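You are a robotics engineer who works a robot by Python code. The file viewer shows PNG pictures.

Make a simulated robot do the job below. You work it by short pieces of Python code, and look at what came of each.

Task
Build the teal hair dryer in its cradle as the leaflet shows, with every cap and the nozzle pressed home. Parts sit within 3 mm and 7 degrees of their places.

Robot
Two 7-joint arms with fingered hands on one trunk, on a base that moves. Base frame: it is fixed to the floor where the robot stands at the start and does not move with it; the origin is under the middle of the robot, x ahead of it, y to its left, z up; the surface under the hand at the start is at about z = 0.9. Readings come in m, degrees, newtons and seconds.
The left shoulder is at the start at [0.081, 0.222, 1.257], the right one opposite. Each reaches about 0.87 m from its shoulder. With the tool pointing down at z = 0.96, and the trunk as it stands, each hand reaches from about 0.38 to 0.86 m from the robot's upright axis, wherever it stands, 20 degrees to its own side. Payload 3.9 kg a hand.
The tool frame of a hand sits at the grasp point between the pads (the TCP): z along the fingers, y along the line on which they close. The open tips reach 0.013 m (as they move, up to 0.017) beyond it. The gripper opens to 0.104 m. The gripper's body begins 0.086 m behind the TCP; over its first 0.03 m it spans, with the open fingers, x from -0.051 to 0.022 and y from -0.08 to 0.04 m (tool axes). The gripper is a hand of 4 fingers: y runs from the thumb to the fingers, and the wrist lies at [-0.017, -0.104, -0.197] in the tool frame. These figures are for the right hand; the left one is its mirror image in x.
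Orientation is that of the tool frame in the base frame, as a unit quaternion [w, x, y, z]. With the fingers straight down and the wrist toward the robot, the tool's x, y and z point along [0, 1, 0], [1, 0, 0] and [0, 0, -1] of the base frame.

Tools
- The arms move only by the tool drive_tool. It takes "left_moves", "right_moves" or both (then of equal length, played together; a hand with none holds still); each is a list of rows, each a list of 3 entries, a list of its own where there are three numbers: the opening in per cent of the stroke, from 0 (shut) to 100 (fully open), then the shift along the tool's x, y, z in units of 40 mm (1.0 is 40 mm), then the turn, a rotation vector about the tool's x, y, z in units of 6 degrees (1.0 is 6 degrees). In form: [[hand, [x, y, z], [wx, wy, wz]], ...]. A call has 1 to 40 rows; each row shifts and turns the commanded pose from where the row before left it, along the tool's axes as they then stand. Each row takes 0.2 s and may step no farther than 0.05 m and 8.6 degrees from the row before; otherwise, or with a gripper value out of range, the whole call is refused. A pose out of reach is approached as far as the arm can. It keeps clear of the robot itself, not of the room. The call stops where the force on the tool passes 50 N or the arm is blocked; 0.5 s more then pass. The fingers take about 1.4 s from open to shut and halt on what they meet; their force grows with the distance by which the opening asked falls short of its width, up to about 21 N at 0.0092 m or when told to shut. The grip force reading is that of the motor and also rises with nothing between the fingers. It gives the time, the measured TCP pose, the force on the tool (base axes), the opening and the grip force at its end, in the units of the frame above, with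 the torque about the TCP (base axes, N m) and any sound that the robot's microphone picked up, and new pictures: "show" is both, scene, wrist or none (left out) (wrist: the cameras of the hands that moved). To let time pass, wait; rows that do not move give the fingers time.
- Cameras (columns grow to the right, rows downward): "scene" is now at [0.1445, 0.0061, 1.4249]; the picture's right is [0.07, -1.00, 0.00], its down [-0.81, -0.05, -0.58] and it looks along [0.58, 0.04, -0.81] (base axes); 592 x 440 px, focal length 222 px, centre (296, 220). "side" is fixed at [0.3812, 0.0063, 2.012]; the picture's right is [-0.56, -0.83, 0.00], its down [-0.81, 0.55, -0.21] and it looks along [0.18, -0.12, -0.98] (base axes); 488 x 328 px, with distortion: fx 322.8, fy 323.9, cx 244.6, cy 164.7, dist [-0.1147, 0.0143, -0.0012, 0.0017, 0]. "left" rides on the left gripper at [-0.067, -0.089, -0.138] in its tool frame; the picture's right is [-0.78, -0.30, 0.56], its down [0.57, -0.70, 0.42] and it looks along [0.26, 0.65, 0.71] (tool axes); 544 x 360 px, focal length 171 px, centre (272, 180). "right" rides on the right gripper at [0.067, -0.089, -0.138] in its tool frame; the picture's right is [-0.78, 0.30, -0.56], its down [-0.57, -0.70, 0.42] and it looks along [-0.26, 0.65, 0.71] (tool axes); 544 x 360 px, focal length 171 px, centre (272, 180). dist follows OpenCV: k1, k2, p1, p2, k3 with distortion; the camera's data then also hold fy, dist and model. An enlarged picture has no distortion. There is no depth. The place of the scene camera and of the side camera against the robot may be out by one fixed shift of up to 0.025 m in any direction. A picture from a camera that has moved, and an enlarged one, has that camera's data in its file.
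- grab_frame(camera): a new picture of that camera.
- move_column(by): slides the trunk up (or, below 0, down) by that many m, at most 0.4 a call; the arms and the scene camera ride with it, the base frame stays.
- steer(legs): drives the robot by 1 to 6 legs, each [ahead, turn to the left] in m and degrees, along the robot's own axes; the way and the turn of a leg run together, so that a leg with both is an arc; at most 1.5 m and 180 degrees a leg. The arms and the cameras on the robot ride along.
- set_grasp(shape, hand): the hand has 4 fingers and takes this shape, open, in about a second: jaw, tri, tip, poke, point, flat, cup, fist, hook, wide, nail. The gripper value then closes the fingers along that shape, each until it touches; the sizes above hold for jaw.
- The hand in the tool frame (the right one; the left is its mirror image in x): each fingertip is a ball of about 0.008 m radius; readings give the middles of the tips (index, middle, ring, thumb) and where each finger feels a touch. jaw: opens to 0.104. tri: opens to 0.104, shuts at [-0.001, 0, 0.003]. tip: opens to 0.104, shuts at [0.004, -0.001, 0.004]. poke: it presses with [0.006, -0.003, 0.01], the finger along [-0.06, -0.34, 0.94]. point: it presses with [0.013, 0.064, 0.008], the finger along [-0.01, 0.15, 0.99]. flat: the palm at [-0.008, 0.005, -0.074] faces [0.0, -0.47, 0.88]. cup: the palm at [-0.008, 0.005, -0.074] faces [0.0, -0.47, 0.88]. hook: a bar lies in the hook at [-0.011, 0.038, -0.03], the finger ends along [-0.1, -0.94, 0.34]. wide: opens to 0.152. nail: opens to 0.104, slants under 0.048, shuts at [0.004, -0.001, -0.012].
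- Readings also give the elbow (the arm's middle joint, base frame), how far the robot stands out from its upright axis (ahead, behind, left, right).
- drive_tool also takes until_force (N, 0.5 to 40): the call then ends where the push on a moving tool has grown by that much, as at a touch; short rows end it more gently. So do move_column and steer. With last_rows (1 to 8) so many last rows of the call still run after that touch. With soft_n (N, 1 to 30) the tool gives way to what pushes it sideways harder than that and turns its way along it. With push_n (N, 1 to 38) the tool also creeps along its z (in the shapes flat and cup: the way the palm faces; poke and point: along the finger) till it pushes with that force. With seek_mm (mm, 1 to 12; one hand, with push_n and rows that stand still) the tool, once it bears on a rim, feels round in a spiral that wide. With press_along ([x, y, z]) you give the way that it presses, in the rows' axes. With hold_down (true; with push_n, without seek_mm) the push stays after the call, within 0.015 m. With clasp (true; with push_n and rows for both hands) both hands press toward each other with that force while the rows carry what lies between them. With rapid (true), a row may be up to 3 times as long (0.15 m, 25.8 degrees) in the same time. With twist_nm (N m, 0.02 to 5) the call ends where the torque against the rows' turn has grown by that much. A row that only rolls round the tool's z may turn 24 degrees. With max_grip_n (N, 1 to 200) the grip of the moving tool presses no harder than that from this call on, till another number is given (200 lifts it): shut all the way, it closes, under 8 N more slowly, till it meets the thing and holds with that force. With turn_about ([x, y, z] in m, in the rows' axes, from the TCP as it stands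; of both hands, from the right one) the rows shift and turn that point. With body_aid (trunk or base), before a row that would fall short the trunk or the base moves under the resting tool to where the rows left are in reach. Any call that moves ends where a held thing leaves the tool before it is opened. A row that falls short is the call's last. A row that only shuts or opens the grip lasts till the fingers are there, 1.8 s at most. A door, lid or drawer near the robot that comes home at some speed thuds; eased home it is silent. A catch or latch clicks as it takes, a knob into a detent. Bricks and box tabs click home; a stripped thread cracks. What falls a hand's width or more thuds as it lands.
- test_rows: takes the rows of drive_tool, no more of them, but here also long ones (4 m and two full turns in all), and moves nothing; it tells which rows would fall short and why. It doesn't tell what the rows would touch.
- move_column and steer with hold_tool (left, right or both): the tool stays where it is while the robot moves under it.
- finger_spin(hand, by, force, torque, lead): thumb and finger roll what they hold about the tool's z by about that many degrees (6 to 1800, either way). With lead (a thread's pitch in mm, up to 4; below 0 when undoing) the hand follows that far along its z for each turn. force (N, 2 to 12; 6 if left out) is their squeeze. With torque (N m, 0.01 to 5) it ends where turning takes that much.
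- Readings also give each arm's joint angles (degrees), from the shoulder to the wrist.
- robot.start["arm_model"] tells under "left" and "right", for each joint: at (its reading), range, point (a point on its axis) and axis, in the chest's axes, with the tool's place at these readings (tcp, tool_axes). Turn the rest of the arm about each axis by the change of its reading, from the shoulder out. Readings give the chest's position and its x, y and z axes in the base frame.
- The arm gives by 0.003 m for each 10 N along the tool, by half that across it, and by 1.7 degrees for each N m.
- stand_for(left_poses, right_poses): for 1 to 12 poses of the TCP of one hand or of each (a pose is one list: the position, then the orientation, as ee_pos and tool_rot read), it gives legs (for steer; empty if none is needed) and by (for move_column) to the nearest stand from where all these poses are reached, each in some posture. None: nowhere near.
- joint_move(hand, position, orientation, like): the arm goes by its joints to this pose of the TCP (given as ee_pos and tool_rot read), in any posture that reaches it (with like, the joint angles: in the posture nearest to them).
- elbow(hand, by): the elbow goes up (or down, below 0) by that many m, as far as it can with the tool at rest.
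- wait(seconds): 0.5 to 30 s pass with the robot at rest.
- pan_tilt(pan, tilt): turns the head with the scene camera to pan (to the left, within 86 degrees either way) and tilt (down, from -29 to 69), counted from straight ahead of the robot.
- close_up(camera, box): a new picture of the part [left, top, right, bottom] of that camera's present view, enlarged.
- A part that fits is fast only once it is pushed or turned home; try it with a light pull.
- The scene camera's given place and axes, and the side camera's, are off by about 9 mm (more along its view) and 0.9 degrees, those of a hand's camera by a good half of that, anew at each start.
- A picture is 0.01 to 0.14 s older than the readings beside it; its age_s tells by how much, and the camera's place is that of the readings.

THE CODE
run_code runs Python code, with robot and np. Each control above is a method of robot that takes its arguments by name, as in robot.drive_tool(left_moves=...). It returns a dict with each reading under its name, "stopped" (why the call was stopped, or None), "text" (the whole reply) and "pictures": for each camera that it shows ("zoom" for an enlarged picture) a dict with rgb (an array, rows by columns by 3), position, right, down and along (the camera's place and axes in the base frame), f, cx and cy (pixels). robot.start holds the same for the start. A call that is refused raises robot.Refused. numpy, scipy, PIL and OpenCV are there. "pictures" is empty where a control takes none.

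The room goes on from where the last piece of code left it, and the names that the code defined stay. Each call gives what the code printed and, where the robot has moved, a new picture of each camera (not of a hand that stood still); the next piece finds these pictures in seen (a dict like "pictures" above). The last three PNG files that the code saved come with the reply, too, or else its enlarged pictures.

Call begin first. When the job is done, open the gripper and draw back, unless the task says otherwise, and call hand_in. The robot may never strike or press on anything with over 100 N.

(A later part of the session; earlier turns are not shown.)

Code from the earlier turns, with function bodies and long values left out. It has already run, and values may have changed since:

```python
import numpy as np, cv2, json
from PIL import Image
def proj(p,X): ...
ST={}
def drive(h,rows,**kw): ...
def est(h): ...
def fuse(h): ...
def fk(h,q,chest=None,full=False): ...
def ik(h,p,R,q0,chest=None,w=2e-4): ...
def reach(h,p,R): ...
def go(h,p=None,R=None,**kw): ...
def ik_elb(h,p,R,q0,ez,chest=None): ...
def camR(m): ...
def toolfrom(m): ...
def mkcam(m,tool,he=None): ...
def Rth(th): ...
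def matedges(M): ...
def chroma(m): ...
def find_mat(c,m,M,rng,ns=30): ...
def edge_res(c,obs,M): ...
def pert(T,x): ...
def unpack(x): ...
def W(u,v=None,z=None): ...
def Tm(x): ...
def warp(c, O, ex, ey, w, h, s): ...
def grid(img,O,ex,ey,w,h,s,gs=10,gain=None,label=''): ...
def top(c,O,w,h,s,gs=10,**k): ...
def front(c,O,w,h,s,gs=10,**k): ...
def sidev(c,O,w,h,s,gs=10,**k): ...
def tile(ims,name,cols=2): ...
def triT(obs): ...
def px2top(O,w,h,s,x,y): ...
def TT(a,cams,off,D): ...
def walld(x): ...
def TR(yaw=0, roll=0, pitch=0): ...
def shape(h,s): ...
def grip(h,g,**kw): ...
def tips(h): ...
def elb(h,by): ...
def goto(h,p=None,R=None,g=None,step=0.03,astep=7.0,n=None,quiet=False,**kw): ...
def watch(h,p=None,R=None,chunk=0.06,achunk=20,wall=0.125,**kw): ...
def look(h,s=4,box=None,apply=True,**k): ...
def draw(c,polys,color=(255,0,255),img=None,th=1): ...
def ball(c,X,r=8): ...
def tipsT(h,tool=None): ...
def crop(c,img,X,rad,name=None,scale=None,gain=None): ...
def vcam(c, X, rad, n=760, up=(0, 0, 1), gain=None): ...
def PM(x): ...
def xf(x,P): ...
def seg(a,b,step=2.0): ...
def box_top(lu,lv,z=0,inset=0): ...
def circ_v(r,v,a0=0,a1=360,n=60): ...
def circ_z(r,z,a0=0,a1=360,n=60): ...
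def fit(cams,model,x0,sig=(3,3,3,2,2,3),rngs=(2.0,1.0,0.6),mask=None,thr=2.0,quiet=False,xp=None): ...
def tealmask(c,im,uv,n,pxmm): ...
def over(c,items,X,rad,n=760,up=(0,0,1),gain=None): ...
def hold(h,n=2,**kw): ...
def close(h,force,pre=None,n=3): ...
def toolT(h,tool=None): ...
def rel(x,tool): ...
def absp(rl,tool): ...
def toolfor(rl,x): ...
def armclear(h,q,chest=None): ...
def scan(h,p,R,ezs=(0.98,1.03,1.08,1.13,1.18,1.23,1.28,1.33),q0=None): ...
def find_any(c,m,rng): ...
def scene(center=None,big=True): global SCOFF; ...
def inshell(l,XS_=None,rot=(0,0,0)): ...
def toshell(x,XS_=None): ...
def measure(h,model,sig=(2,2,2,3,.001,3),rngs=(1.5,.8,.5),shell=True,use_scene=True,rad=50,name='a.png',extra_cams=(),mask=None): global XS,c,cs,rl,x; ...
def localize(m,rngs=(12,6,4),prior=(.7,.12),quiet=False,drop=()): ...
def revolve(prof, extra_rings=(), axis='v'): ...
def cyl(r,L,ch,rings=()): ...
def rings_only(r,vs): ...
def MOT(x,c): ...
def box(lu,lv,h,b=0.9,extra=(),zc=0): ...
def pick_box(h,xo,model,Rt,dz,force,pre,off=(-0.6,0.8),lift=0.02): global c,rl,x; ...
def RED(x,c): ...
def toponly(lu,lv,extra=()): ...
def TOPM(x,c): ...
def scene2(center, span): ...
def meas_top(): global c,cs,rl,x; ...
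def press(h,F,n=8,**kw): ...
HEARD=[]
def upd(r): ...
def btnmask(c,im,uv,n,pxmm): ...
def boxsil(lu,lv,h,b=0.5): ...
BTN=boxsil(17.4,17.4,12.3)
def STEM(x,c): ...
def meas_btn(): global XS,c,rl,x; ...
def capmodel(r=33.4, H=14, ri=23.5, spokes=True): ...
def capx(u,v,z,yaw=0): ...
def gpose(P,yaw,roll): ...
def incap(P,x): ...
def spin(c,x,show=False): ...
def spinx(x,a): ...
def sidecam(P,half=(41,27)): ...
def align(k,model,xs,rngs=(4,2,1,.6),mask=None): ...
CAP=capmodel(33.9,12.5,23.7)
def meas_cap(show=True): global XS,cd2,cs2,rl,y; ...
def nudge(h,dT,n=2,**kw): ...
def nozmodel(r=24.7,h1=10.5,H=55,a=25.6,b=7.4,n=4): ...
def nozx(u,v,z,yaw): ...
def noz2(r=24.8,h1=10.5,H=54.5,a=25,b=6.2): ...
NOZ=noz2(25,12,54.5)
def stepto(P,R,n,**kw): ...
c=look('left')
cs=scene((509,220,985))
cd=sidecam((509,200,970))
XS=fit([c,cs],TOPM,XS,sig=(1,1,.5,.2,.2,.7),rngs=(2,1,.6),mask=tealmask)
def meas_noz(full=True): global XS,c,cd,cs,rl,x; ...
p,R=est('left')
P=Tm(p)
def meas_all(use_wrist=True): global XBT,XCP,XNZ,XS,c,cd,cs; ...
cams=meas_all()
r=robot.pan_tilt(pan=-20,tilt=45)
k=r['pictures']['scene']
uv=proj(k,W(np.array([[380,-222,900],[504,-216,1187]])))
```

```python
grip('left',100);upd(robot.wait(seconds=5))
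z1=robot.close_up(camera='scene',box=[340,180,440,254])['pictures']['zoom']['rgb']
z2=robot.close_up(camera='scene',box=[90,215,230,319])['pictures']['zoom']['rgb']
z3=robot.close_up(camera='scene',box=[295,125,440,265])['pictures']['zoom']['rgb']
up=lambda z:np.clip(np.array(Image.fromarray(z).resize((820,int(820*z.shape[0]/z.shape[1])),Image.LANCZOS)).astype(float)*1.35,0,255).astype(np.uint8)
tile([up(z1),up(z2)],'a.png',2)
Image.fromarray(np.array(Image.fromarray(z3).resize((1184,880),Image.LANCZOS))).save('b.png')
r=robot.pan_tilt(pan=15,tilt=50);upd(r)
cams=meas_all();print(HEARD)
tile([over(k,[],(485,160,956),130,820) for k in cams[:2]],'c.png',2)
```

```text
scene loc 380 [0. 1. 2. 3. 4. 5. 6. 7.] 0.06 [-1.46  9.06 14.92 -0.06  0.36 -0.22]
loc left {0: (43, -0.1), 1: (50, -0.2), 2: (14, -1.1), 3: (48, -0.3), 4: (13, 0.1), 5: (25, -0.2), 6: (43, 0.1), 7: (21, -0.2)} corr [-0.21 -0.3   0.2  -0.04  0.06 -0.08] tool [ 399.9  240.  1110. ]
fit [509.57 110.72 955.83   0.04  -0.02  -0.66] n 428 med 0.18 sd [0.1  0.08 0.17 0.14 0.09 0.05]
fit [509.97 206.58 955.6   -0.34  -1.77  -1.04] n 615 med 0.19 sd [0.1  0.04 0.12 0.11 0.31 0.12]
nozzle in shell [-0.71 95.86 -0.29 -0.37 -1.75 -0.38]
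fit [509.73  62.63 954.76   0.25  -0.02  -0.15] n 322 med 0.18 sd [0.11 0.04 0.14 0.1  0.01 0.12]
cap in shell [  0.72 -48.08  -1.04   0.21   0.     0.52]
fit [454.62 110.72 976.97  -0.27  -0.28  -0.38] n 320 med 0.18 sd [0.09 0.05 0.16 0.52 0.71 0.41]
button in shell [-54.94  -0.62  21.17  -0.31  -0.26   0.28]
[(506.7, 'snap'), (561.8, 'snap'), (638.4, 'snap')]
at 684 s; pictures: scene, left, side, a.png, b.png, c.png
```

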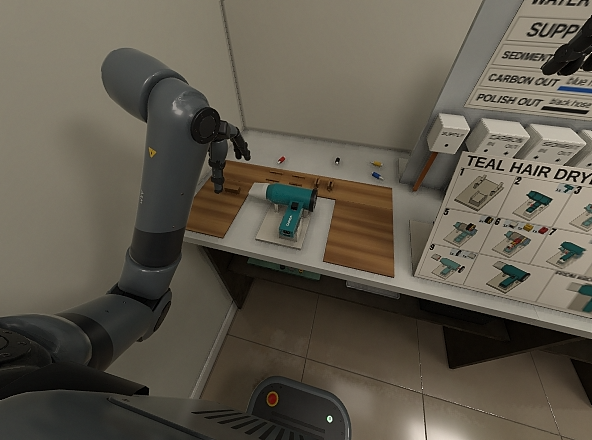

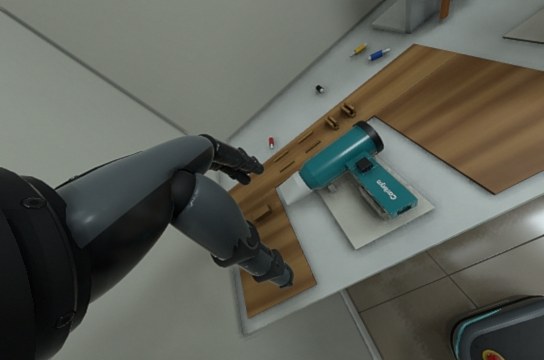

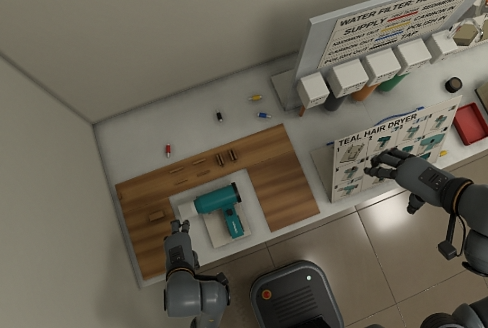

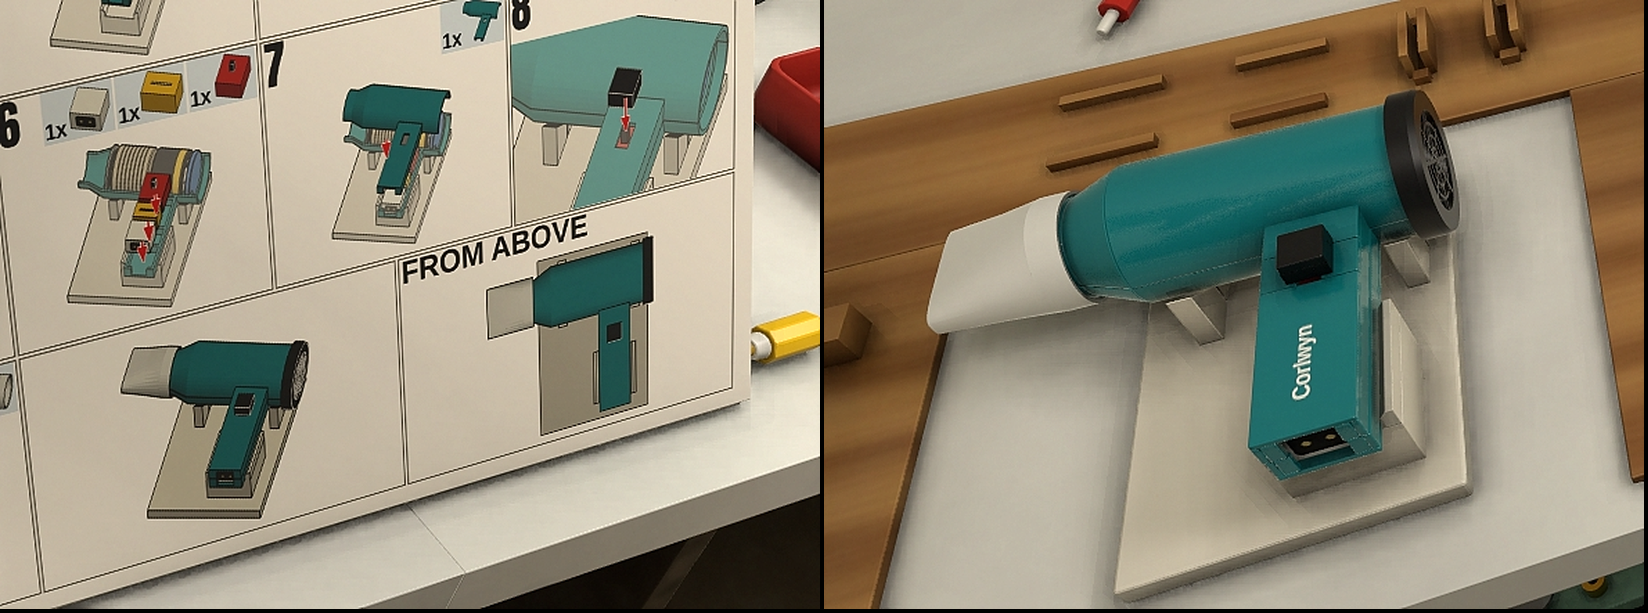

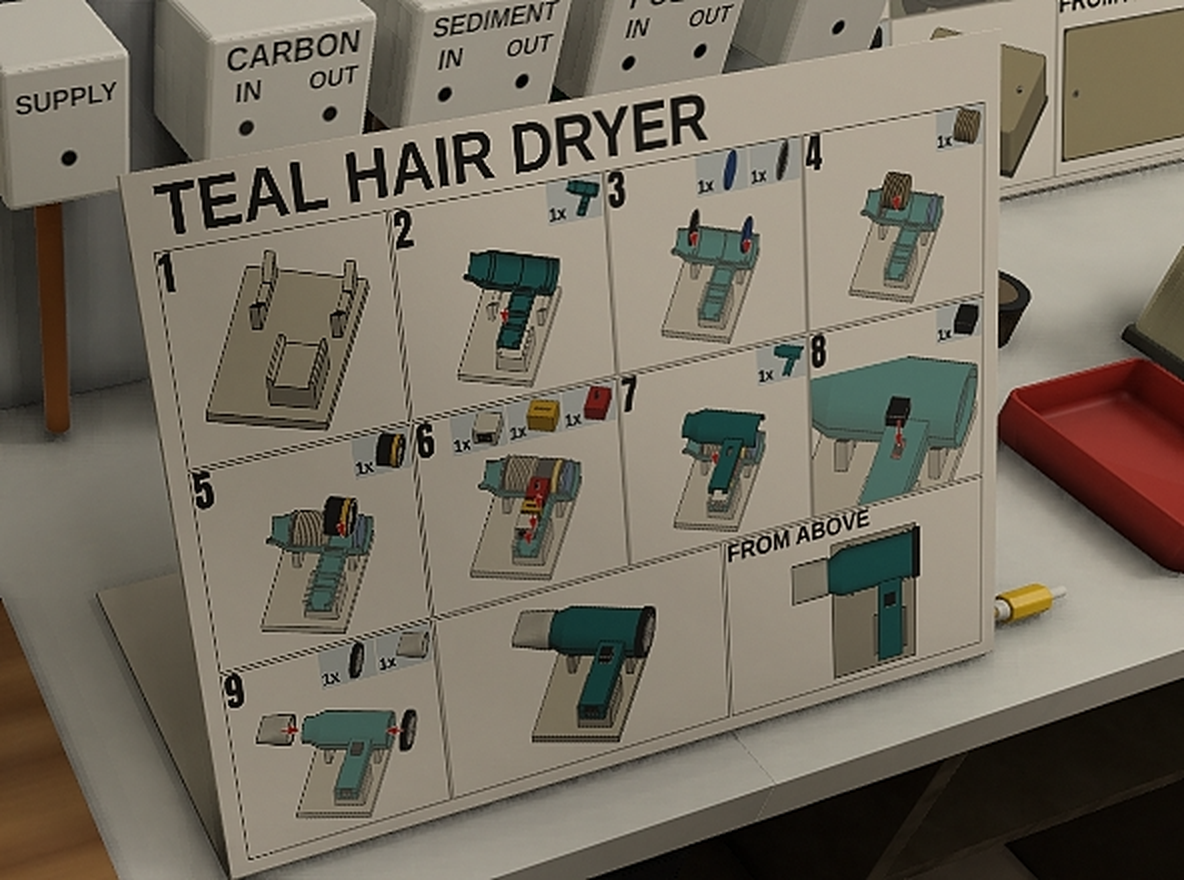

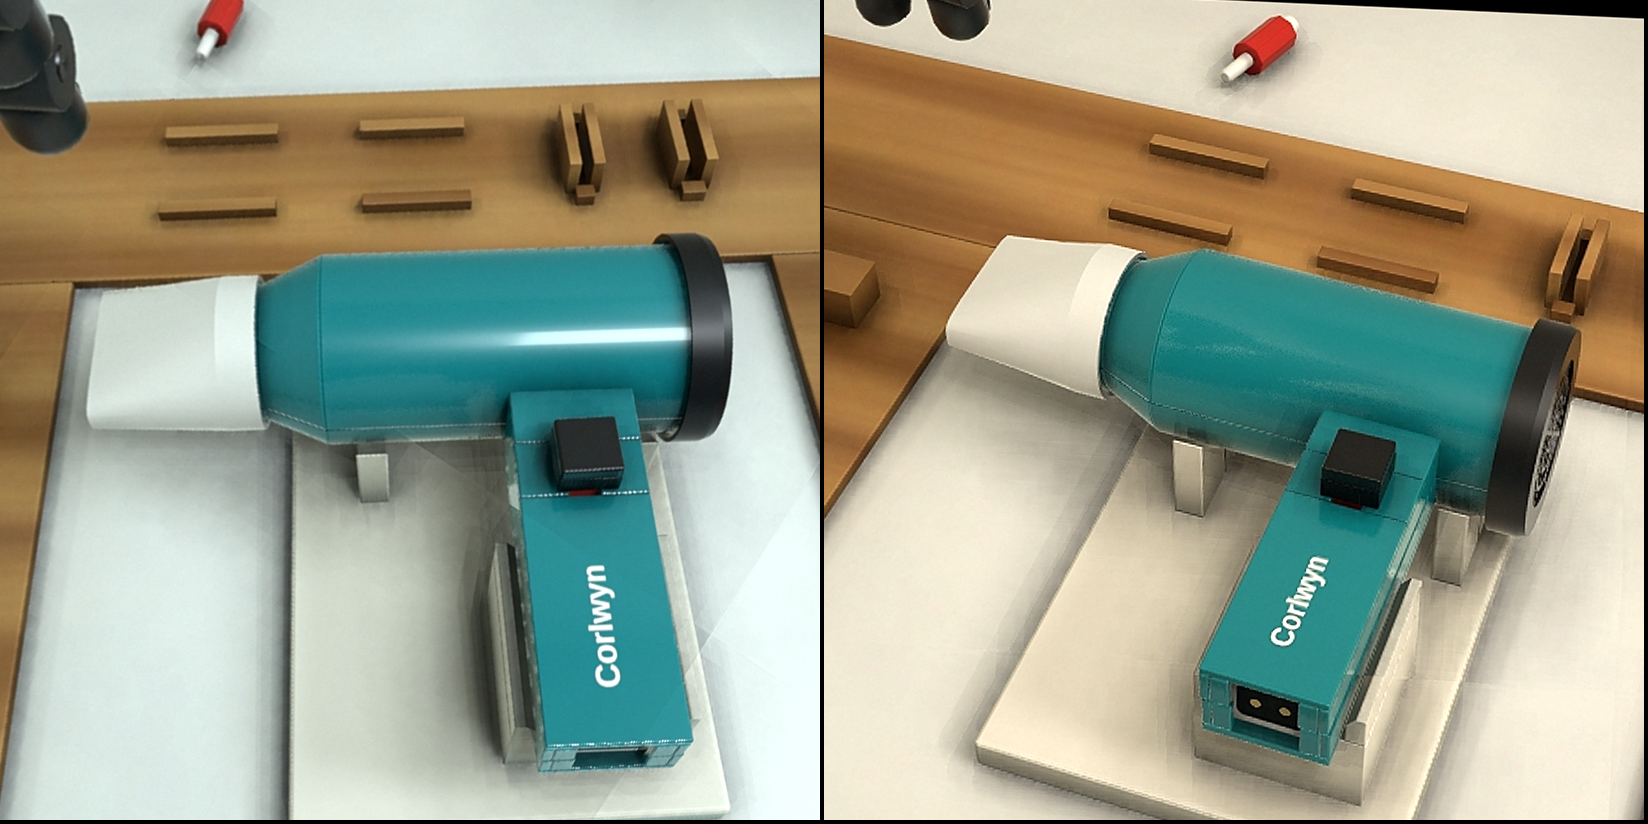

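Request:
hand_in()

```text
Handed in.
```

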